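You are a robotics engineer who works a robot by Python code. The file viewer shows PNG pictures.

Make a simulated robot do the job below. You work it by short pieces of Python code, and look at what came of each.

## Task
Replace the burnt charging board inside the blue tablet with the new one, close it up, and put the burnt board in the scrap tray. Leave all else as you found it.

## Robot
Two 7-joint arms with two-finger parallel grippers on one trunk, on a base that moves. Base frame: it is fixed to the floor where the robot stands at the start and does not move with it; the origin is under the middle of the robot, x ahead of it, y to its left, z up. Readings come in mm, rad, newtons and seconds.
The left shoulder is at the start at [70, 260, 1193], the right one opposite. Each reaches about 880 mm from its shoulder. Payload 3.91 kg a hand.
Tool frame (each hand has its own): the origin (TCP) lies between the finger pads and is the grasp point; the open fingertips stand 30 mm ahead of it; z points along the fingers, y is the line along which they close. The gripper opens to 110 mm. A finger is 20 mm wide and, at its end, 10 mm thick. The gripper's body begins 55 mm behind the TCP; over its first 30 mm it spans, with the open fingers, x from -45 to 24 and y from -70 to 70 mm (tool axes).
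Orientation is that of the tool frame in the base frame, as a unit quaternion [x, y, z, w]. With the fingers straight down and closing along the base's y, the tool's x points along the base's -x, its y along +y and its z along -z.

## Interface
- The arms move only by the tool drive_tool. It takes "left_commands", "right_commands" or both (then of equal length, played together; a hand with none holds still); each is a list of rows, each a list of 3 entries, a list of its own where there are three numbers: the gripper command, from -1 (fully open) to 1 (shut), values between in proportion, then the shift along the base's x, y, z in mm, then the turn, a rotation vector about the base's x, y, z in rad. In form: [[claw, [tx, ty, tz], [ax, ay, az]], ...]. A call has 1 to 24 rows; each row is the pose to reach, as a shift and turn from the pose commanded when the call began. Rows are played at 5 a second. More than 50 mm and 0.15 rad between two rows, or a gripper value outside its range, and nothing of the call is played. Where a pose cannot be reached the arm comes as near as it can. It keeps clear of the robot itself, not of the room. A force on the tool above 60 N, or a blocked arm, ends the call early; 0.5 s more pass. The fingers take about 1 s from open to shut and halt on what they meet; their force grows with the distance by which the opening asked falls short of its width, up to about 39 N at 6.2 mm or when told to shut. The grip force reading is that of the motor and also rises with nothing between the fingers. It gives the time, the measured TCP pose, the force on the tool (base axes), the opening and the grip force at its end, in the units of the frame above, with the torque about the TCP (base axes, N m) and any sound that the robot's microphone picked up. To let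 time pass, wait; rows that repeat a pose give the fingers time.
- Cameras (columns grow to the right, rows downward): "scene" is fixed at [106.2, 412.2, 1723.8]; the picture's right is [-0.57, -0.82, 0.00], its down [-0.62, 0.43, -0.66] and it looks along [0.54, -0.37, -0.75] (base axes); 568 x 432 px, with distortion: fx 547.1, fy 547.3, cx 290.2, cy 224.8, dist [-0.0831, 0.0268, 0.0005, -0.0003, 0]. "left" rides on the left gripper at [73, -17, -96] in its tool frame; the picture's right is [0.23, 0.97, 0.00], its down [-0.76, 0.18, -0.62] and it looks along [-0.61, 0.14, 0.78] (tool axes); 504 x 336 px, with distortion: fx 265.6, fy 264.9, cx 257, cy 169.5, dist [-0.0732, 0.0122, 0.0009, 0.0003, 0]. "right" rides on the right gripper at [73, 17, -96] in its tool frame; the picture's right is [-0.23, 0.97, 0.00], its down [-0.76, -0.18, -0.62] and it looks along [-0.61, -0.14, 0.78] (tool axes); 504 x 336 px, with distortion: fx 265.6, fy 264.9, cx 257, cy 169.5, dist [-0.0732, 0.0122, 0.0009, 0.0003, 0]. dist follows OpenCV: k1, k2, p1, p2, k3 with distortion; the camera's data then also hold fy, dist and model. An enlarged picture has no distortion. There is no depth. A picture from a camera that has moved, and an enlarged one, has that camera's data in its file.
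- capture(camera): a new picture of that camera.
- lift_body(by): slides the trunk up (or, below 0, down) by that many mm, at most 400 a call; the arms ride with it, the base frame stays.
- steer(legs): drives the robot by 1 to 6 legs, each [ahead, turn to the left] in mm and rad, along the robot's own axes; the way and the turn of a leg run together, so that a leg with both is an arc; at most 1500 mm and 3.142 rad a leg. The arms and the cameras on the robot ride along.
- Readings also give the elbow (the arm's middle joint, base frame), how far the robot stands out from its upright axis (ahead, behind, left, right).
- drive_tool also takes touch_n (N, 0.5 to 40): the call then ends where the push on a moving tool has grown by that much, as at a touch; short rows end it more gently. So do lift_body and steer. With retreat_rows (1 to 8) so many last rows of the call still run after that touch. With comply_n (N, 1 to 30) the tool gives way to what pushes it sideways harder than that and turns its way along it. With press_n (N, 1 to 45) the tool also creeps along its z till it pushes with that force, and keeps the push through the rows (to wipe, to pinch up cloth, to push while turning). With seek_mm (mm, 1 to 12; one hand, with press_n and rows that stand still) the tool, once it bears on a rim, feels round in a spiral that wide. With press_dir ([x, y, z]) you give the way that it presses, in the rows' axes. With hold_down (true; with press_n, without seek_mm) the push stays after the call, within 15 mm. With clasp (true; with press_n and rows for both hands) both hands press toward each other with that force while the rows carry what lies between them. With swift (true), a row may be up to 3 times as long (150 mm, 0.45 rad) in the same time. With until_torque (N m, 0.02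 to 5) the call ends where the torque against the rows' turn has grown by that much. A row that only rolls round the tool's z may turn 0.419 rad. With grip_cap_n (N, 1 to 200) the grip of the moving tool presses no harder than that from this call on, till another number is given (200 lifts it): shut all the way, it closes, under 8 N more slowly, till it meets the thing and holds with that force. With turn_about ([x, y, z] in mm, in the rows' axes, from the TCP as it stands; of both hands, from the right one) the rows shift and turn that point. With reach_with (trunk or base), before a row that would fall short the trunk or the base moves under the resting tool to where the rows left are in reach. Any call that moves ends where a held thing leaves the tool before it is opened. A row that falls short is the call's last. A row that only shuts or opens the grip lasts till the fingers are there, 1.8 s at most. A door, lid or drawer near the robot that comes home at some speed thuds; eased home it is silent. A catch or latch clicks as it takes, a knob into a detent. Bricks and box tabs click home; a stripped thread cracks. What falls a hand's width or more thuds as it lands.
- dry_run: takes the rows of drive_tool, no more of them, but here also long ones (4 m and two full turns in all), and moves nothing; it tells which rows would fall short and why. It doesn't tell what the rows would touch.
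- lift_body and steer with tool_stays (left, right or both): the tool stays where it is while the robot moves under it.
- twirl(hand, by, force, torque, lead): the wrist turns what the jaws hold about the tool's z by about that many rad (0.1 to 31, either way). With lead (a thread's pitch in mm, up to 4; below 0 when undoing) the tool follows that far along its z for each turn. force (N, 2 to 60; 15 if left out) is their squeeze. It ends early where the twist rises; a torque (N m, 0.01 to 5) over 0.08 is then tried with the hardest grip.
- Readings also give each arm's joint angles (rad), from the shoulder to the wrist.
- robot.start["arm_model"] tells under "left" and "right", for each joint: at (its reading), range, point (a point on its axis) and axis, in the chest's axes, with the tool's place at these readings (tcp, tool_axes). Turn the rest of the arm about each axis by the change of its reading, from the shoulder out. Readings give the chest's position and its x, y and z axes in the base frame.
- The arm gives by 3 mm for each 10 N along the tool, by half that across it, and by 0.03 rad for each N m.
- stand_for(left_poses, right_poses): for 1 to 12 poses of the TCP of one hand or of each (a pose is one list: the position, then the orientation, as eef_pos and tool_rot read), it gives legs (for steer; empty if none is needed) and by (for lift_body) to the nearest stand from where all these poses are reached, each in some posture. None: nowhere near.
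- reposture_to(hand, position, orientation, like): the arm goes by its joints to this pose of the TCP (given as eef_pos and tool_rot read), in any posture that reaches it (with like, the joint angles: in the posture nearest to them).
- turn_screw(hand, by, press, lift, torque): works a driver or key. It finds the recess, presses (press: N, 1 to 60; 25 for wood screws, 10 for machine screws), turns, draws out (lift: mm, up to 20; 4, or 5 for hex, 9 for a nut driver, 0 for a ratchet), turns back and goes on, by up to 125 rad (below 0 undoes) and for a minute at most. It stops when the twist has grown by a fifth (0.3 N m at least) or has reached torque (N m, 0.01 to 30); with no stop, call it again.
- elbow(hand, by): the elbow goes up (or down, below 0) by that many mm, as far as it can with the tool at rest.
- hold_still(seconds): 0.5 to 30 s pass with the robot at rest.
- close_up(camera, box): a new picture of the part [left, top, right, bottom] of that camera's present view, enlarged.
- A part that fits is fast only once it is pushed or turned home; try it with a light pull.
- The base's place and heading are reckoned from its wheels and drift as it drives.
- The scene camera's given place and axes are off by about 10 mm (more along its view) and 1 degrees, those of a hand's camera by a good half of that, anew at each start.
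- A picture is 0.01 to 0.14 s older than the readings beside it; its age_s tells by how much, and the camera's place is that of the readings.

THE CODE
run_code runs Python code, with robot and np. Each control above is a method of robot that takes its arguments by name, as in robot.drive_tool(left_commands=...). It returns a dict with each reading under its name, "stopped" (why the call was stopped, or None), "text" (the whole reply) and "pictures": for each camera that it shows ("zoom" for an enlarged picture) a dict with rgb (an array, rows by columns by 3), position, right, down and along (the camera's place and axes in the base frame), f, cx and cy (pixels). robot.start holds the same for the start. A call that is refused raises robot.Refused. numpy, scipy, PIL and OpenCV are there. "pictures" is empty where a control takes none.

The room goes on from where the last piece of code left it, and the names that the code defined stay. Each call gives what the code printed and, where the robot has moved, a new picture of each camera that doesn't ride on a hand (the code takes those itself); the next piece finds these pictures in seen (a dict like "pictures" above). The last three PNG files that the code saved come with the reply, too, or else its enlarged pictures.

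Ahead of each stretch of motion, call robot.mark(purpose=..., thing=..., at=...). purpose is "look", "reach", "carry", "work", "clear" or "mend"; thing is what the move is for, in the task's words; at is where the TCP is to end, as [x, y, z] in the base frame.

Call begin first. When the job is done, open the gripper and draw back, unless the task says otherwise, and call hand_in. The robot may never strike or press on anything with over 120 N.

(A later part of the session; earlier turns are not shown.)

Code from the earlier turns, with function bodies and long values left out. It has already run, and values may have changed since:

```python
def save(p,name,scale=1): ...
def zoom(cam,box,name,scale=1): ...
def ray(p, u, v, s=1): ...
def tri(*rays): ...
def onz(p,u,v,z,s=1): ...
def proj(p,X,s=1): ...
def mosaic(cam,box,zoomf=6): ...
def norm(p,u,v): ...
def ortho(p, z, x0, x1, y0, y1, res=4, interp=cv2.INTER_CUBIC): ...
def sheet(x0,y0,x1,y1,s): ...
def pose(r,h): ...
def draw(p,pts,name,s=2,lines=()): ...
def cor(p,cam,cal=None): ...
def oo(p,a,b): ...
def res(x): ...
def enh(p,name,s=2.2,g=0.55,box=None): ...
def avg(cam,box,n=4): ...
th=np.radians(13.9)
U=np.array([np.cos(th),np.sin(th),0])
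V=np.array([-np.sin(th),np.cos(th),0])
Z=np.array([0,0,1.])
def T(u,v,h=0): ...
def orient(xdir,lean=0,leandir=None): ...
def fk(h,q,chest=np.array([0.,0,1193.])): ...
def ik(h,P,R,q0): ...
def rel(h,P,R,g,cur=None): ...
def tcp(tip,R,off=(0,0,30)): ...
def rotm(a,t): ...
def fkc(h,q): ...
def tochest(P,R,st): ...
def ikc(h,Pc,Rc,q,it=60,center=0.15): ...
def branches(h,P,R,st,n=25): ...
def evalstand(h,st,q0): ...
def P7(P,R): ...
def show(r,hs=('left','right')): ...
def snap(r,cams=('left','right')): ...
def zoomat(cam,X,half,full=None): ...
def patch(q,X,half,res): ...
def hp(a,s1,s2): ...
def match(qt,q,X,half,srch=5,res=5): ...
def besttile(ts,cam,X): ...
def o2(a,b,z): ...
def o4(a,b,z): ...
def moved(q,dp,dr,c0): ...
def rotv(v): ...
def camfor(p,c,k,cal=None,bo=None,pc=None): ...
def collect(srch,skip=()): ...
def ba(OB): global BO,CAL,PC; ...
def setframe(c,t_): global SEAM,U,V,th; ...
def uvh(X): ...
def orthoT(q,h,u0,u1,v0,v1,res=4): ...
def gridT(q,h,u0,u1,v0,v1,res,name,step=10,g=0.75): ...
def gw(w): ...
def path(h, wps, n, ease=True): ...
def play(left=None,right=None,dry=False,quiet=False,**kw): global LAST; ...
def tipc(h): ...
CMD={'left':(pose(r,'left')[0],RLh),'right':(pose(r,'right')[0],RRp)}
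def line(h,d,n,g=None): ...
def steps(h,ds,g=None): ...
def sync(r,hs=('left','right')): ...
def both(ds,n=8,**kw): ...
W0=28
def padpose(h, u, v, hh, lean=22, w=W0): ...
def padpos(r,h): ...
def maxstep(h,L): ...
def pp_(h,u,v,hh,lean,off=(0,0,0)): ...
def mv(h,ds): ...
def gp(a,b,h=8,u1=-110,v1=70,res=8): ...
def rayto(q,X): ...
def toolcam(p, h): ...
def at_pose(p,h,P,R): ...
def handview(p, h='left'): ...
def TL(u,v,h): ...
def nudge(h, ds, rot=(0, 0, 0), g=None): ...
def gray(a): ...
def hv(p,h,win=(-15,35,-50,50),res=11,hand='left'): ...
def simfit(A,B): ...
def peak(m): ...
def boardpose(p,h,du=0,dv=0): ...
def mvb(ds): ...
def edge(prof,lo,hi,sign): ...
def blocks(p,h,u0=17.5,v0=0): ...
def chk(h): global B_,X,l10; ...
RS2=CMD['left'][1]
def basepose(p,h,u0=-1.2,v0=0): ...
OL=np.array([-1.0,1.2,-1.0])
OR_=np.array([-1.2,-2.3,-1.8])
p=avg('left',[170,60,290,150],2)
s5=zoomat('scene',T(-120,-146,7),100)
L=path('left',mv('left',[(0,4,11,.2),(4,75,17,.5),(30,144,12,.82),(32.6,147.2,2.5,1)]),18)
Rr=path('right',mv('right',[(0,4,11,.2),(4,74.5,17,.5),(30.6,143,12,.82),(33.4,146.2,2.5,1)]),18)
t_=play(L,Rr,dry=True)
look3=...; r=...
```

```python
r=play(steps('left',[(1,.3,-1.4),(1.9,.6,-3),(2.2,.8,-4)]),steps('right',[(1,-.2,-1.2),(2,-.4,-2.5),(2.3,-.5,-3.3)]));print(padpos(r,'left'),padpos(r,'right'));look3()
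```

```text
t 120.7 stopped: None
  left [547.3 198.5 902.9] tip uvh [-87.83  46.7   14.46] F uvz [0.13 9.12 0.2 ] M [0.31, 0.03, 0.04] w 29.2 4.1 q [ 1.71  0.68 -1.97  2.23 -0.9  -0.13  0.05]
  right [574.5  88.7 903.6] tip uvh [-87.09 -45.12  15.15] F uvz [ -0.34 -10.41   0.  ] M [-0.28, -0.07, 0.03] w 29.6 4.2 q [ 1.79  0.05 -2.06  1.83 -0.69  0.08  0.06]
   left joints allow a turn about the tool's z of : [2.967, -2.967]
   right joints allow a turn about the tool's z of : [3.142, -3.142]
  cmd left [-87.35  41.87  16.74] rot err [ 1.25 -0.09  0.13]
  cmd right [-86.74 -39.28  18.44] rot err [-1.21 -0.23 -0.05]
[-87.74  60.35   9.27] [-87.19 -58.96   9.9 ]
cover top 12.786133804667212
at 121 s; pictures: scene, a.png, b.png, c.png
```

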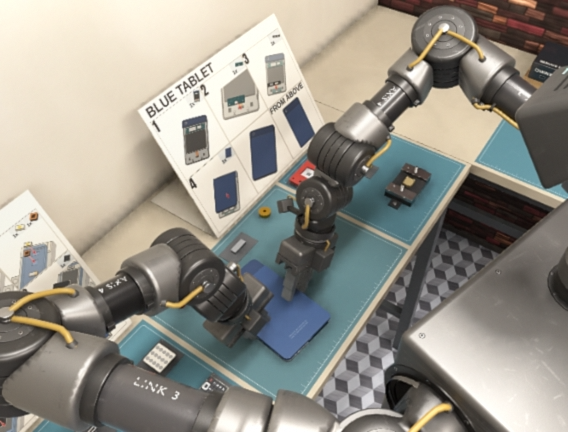

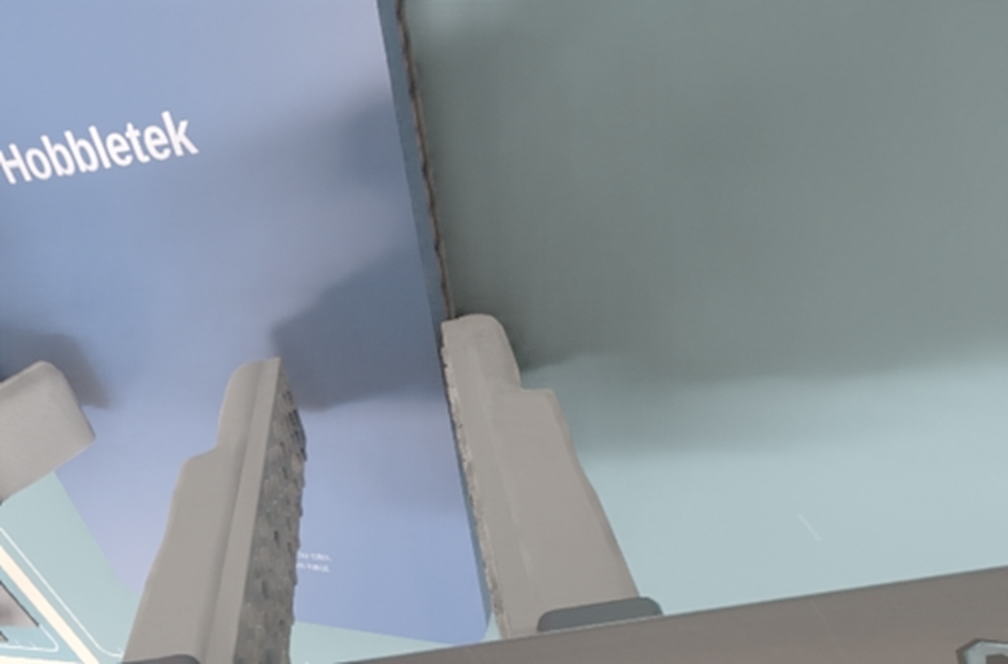

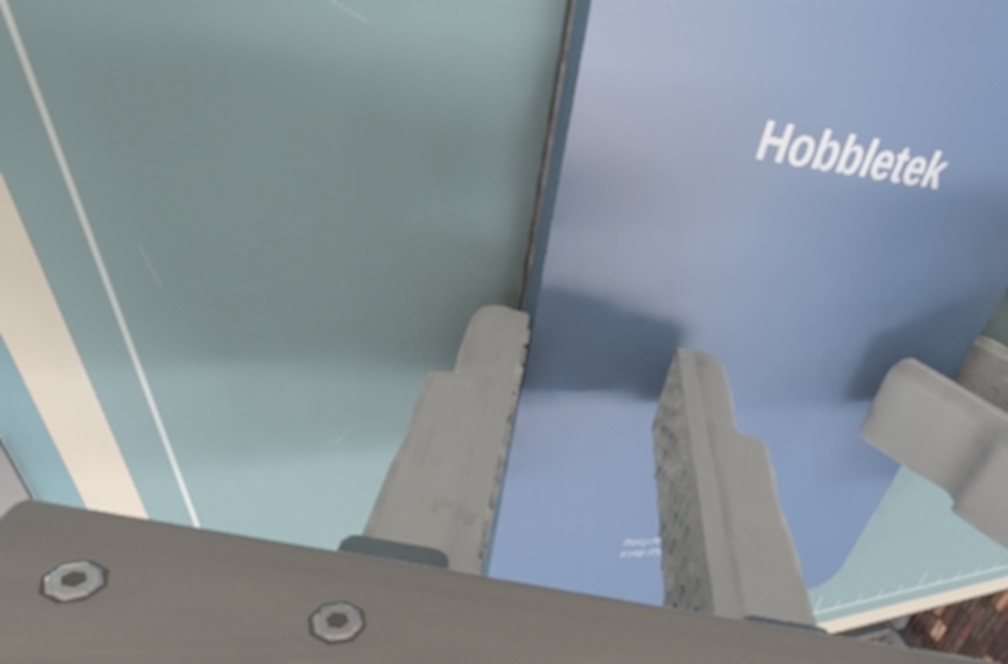

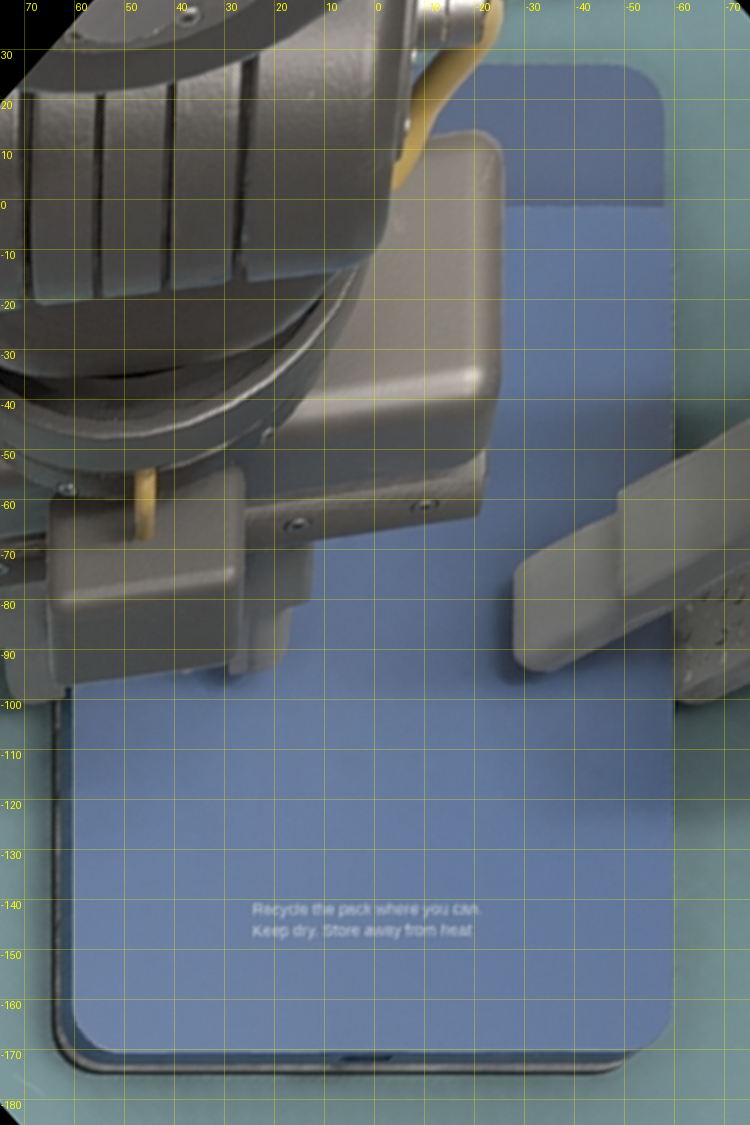

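```python
r=play(steps('left',[(0,0,-1.2),(0,0,-2.3),(0,0,-3.2)]),steps('right',[(0,0,-1.4),(0,0,-2.7),(0,0,-3.8)]));print(padpos(r,'left'),padpos(r,'right'));look3()
```

```text
t 121.6 stopped: None
  left [548.3 198.9 900.2] tip uvh [-86.77  46.85  11.76] F uvz [2.48 9.48 1.8 ] M [0.34, 0.09, 0.03] w 29.2 3.8 q [ 1.71  0.68 -1.97  2.23 -0.9  -0.13  0.05]
  right [574.9  89.3 901. ] tip uvh [-86.58 -44.63  12.55] F uvz [-0.83 -9.47 -0.2 ] M [-0.33, 0.03, 0.01] w 29.6 4.1 q [ 1.79  0.05 -2.06  1.82 -0.69  0.08  0.05]
   left joints allow a turn about the tool's z of : [2.967, -2.967]
   right joints allow a turn about the tool's z of : [3.142, -3.142]
   heard : snap
  cmd left [-87.35  41.87  13.54] rot err [ 1.25 -0.09  0.13]
  cmd right [-86.74 -39.28  14.64] rot err [-1.2  -0.27  0.17]
[-86.68  60.5    6.57] [-86.62 -58.47   7.3 ]
cover top 10.136257710886536
at 122 s; pictures: scene, a.png, b.png, c.png
```

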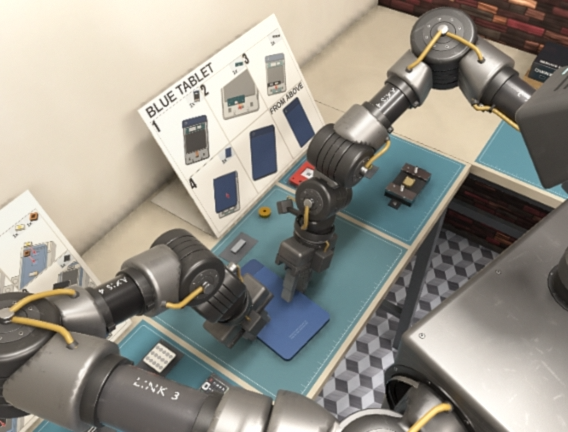

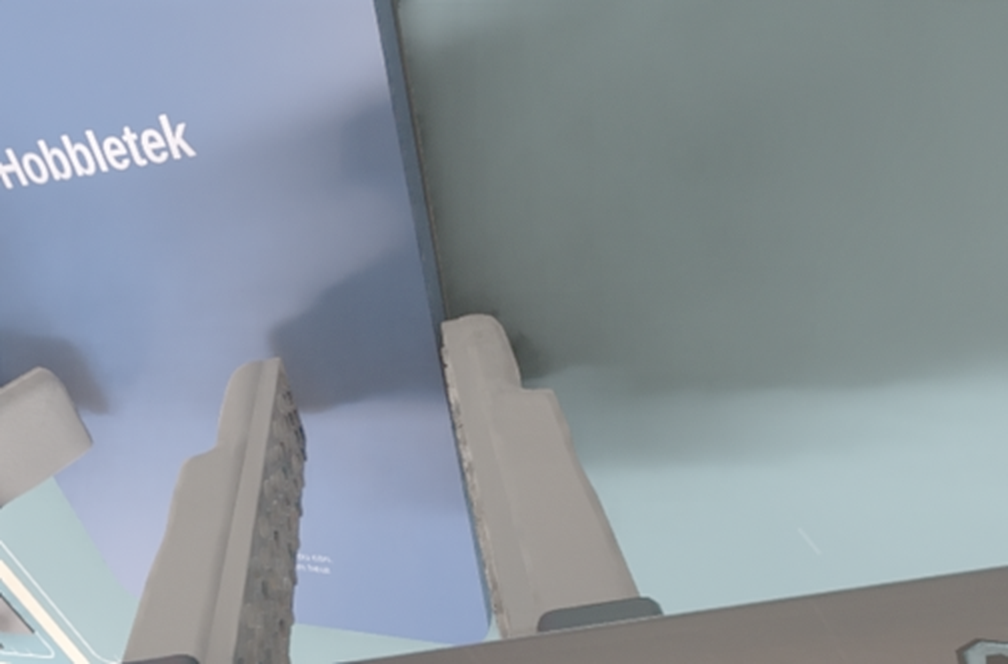

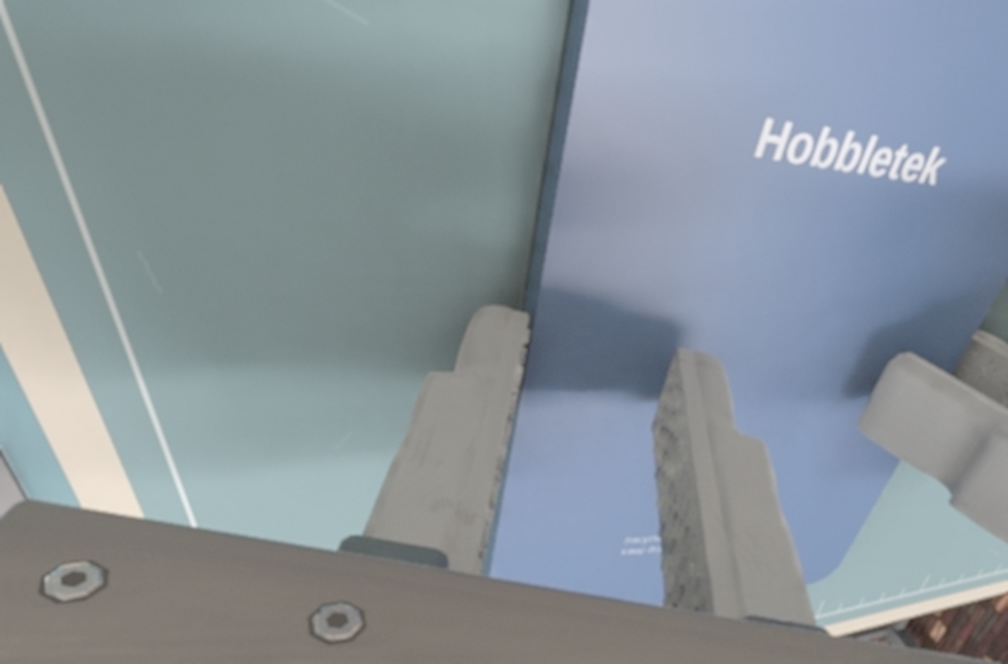

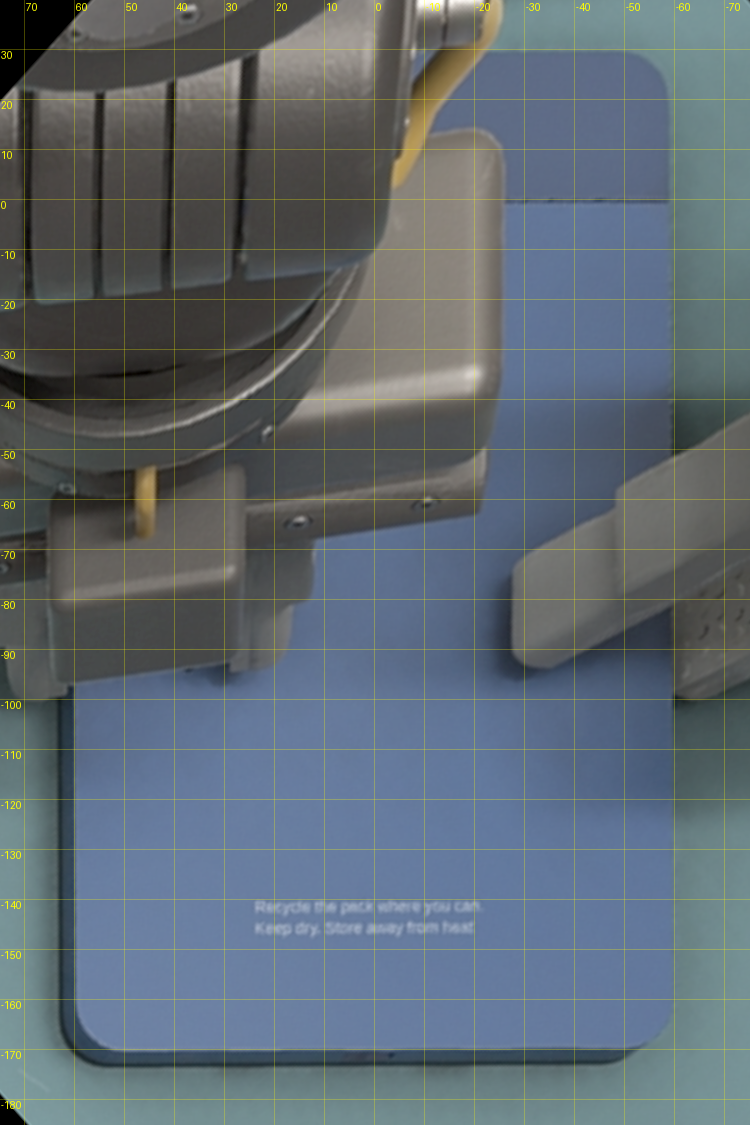

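```python
robot.mark(purpose='work',thing='back cover of the blue tablet',at=[float(a) for a in CMD['left'][0]+1*Z])
r=play(steps('left',[(0,0,1.1),(0,0,2)]),steps('right',[(0,0,.7),(0,0,1.3)]));print(padpos(r,'left'),padpos(r,'right'))
p=avg('right',[235,20,355,140],2);enh(p,'a.png',1.6,0.5)
p=avg('left',[180,20,300,140],2);enh(p,'b.png',1.6,0.5)
p=avg('scene',[262,300,342,365],2);enh(p,'c.png',2,0.55)
```

```text
t 122.3 stopped: None
  left [547.7 197.9 901.2] tip uvh [-87.63  46.08  12.73] F uvz [ 0.78  9.69 -1.5 ] M [0.31, 0.11, 0.03] w 29.3 3.9 q [ 1.71  0.67 -1.96  2.23 -0.9  -0.13  0.05]
  right [575.   88.9 901.4] tip uvh [-86.57 -45.05  12.95] F uvz [ -0.15 -10.04  -1.4 ] M [-0.29, 0.01, 0.06] w 29.6 4.3 q [ 1.79  0.05 -2.06  1.83 -0.69  0.08  0.06]
   left joints allow a turn about the tool's z of : [2.967, -2.967]
   right joints allow a turn about the tool's z of : [3.142, -3.142]
  cmd left [-87.35  41.87  15.54] rot err [1.34 0.04 0.11]
  cmd right [-86.74 -39.28  15.94] rot err [-1.2  -0.27  0.17]
[-87.55  59.79   7.56] [-86.62 -58.88   7.7 ]
at 122 s; pictures: scene, a.png, b.png, c.png
```

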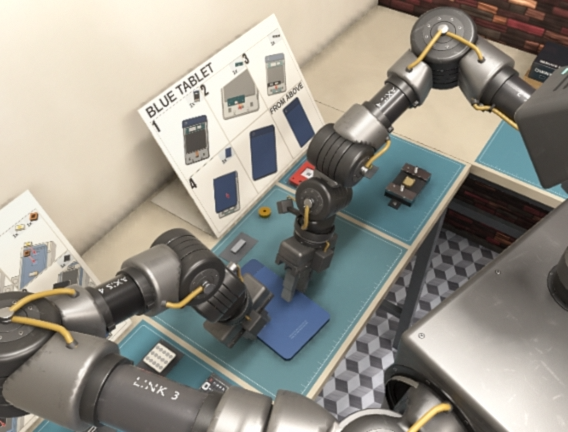

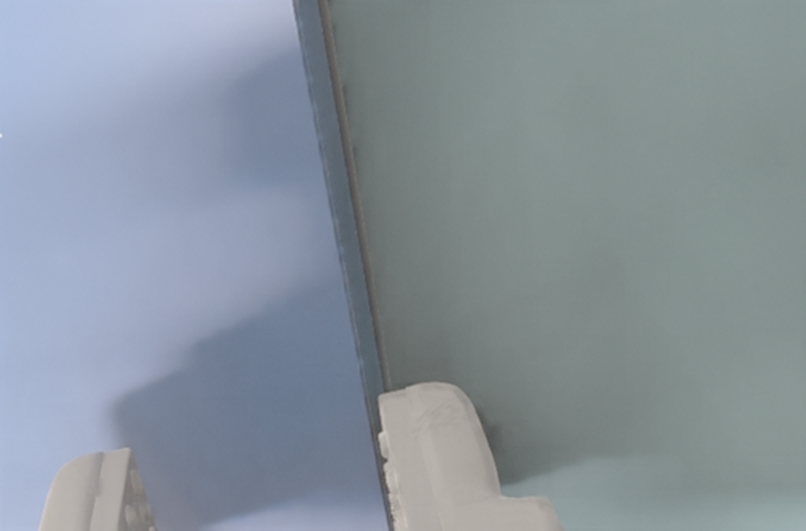

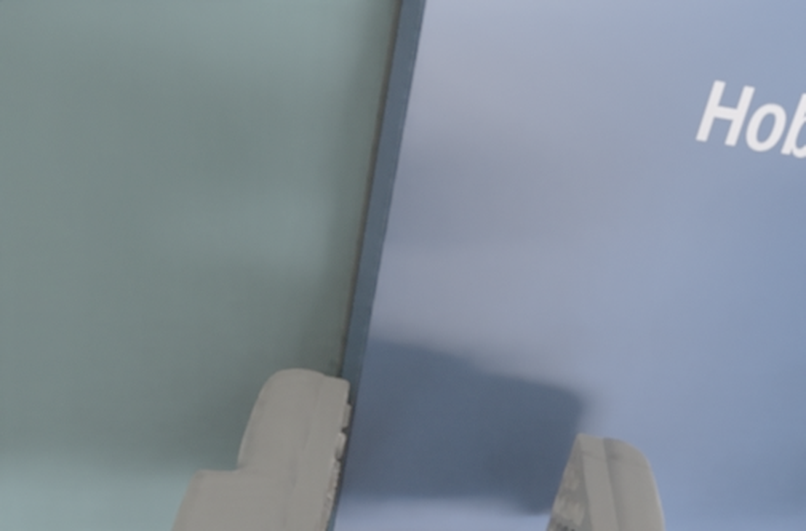

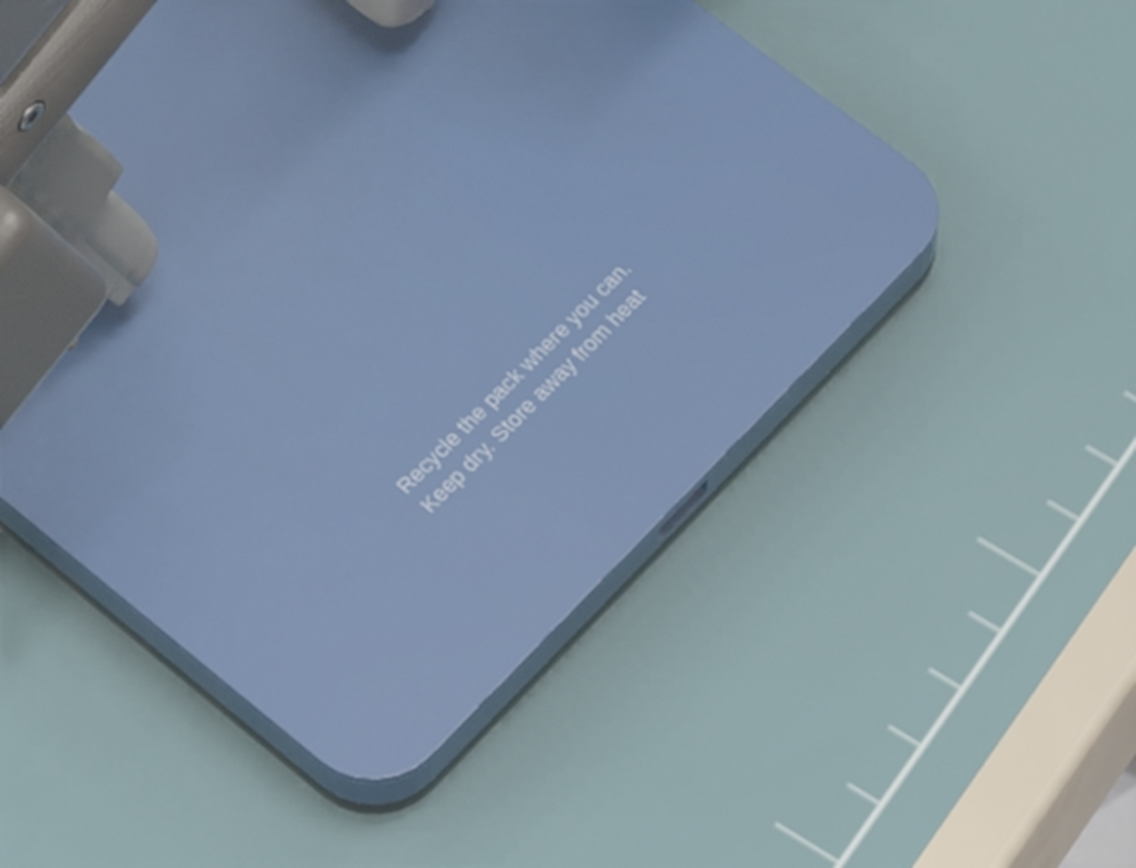

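```python
robot.mark(purpose='clear',thing='blue tablet',at=[float(a) for a in tcp(T(-110,220,165),orient(U,5,V))])
r=play(steps('left',[(0,.5,-1),(0,3,-1.6),(0,6.5,-2),(0,11,-1)]),steps('right',[(0,-.5,-.7),(0,-3,-1.4),(0,-6.5,-2),(0,-11,-1)]));print(padpos(r,'left'),padpos(r,'right'))
if 'heard' not in r:
    tl,tr=tipc('left'),tipc('right')
    L=path('left',[(tl+25*Z+12*V,CMD['left'][1],gw(W0),.2),(T(-100,140,120),orient(U,12,V),-1,.65),(T(-110,220,165),orient(U,5,V),-1,1)],12)
    Rr=path('right',[(tr+25*Z-12*V,CMD['right'][1],gw(W0),.2),(T(-105,-130,120),orient(U,12,-V),-1,.65),(T(-125,-195,165),orient(U,5,-V),-1,1)],12)
    t_=play(L,Rr,dry=True)
    if 'every row' in t_: r=play(L,Rr)
    p=avg('scene',[140,190,350,380],1);enh(p,'a.png',2,0.8)
    p=avg('scene',[200,250,340,370],2);gridT(cor(p,'scene'),10.3,-185,40,-75,75,5,'b.png')
    save(robot.capture(camera='left')['pictures']['left'],'c.png',1.5)
```

```text
t 123.6 stopped: None
  left [546.  205.7 902.4] tip uvh [-87.4   53.66  14.09] F uvz [0.89 0.3  0.4 ] M [-0.03, 0.03, 0.01] w 28.2 0.0 q [ 1.7   0.71 -1.96  2.23 -0.89 -0.13  0.02]
  right [575.8  82.7 902.1] tip uvh [-87.19 -50.87  13.8 ] F uvz [ 0.25 -0.68 -1.1 ] M [0.02, 0.02, -0.02] w 28.2 0.1 q [ 1.78  0.08 -2.06  1.84 -0.68  0.07  0.04]
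   left joints allow a turn about the tool's z of : [2.967, -2.967]
   right joints allow a turn about the tool's z of : [3.142, -3.142]
  cmd left [-87.35  52.87  14.54] rot err [ 0.57 -0.28  0.15]
  cmd right [-86.74 -50.28  14.94] rot err [-0.4  -0.18  0.17]
[-87.32  66.78   8.92] [-87.23 -63.98   8.62]
every row is in reach
t 126.5 stopped: None
  left [ 487.   355.8 1054.9] tip uvh [-109.9   221.96  164.6 ] F uvz [-0.29  0.07 -0.1 ] M [0.02, -0.02, 0.03] w 109.9 0.0 q [ 2.31  0.95 -2.04  2.4  -1.28  0.39  0.01]
  right [ 571.6  -59.1 1052.4] tip uvh [-124.48 -196.2   162.11] F uvz [-0.41 -0.    0.2 ] M [-0.04, -0.02, 0.0] w 110.0 0.0 q [ 2.23  0.28 -2.02  2.12 -0.94  0.4   0.11]
   left joints allow a turn about the tool's z of : [2.967, -2.967]
   right joints allow a turn about the tool's z of : [2.793, -3.142]
  cmd left [-110.  220.  165.] rot err [ 0.38  0.06 -0.04]
  cmd right [-125. -195.  165.] rot err [-0.05  0.1  -0.03]
at 126 s; pictures: scene, a.png, b.png, c.png
```

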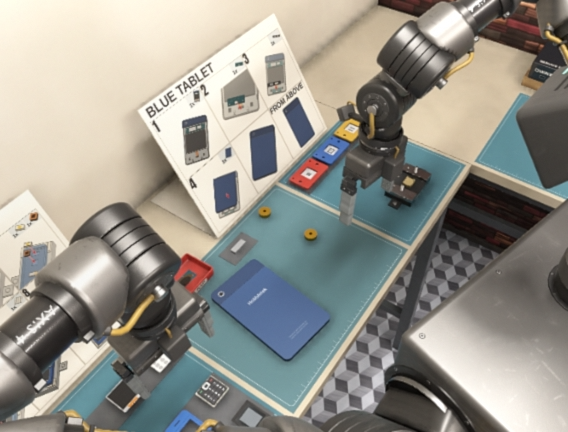

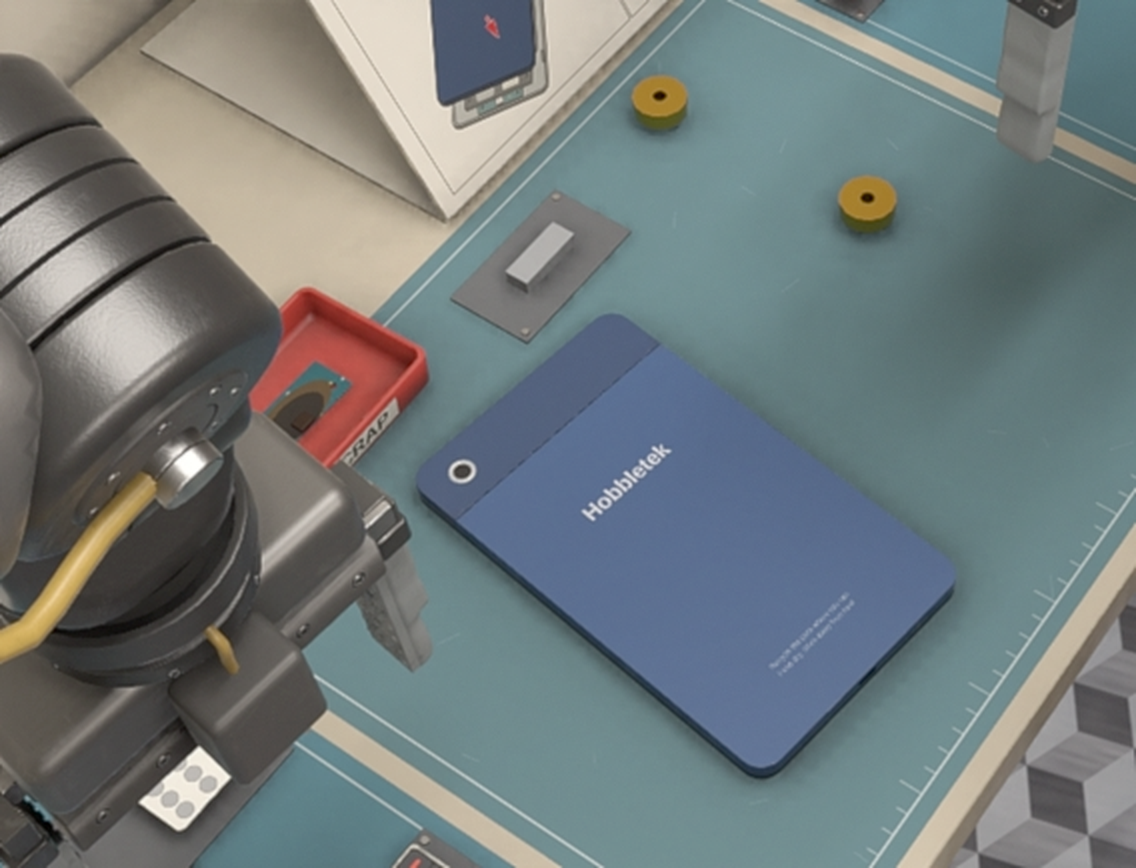

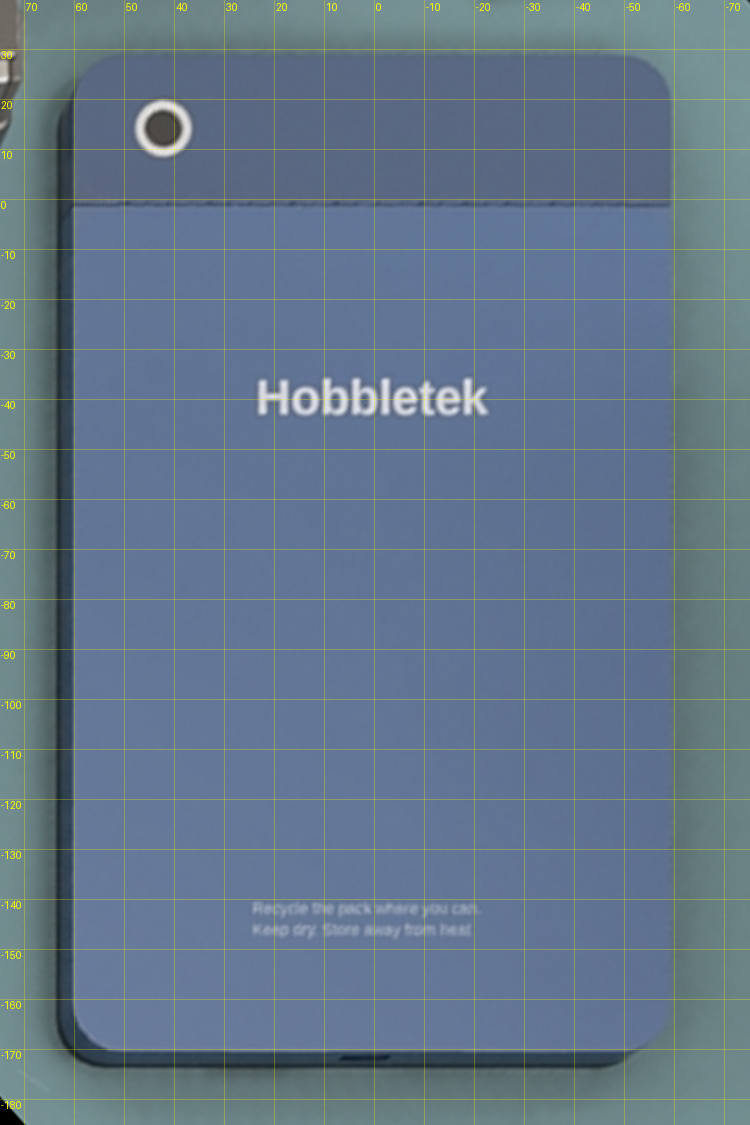

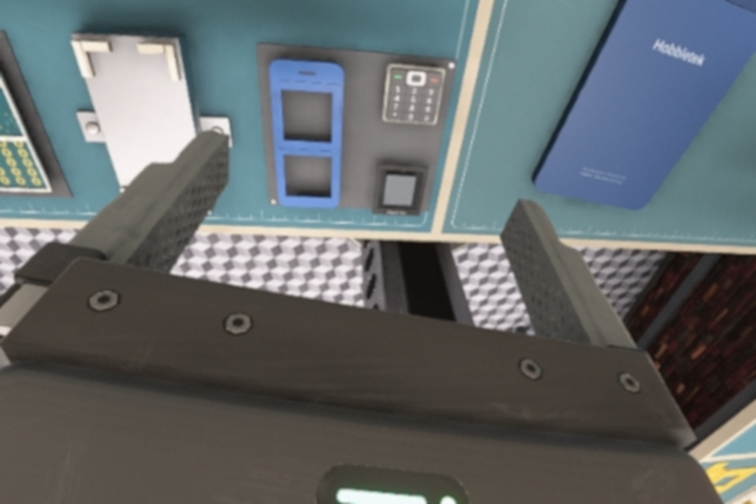

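Request:
hand_in()

```text
Handed in.
```

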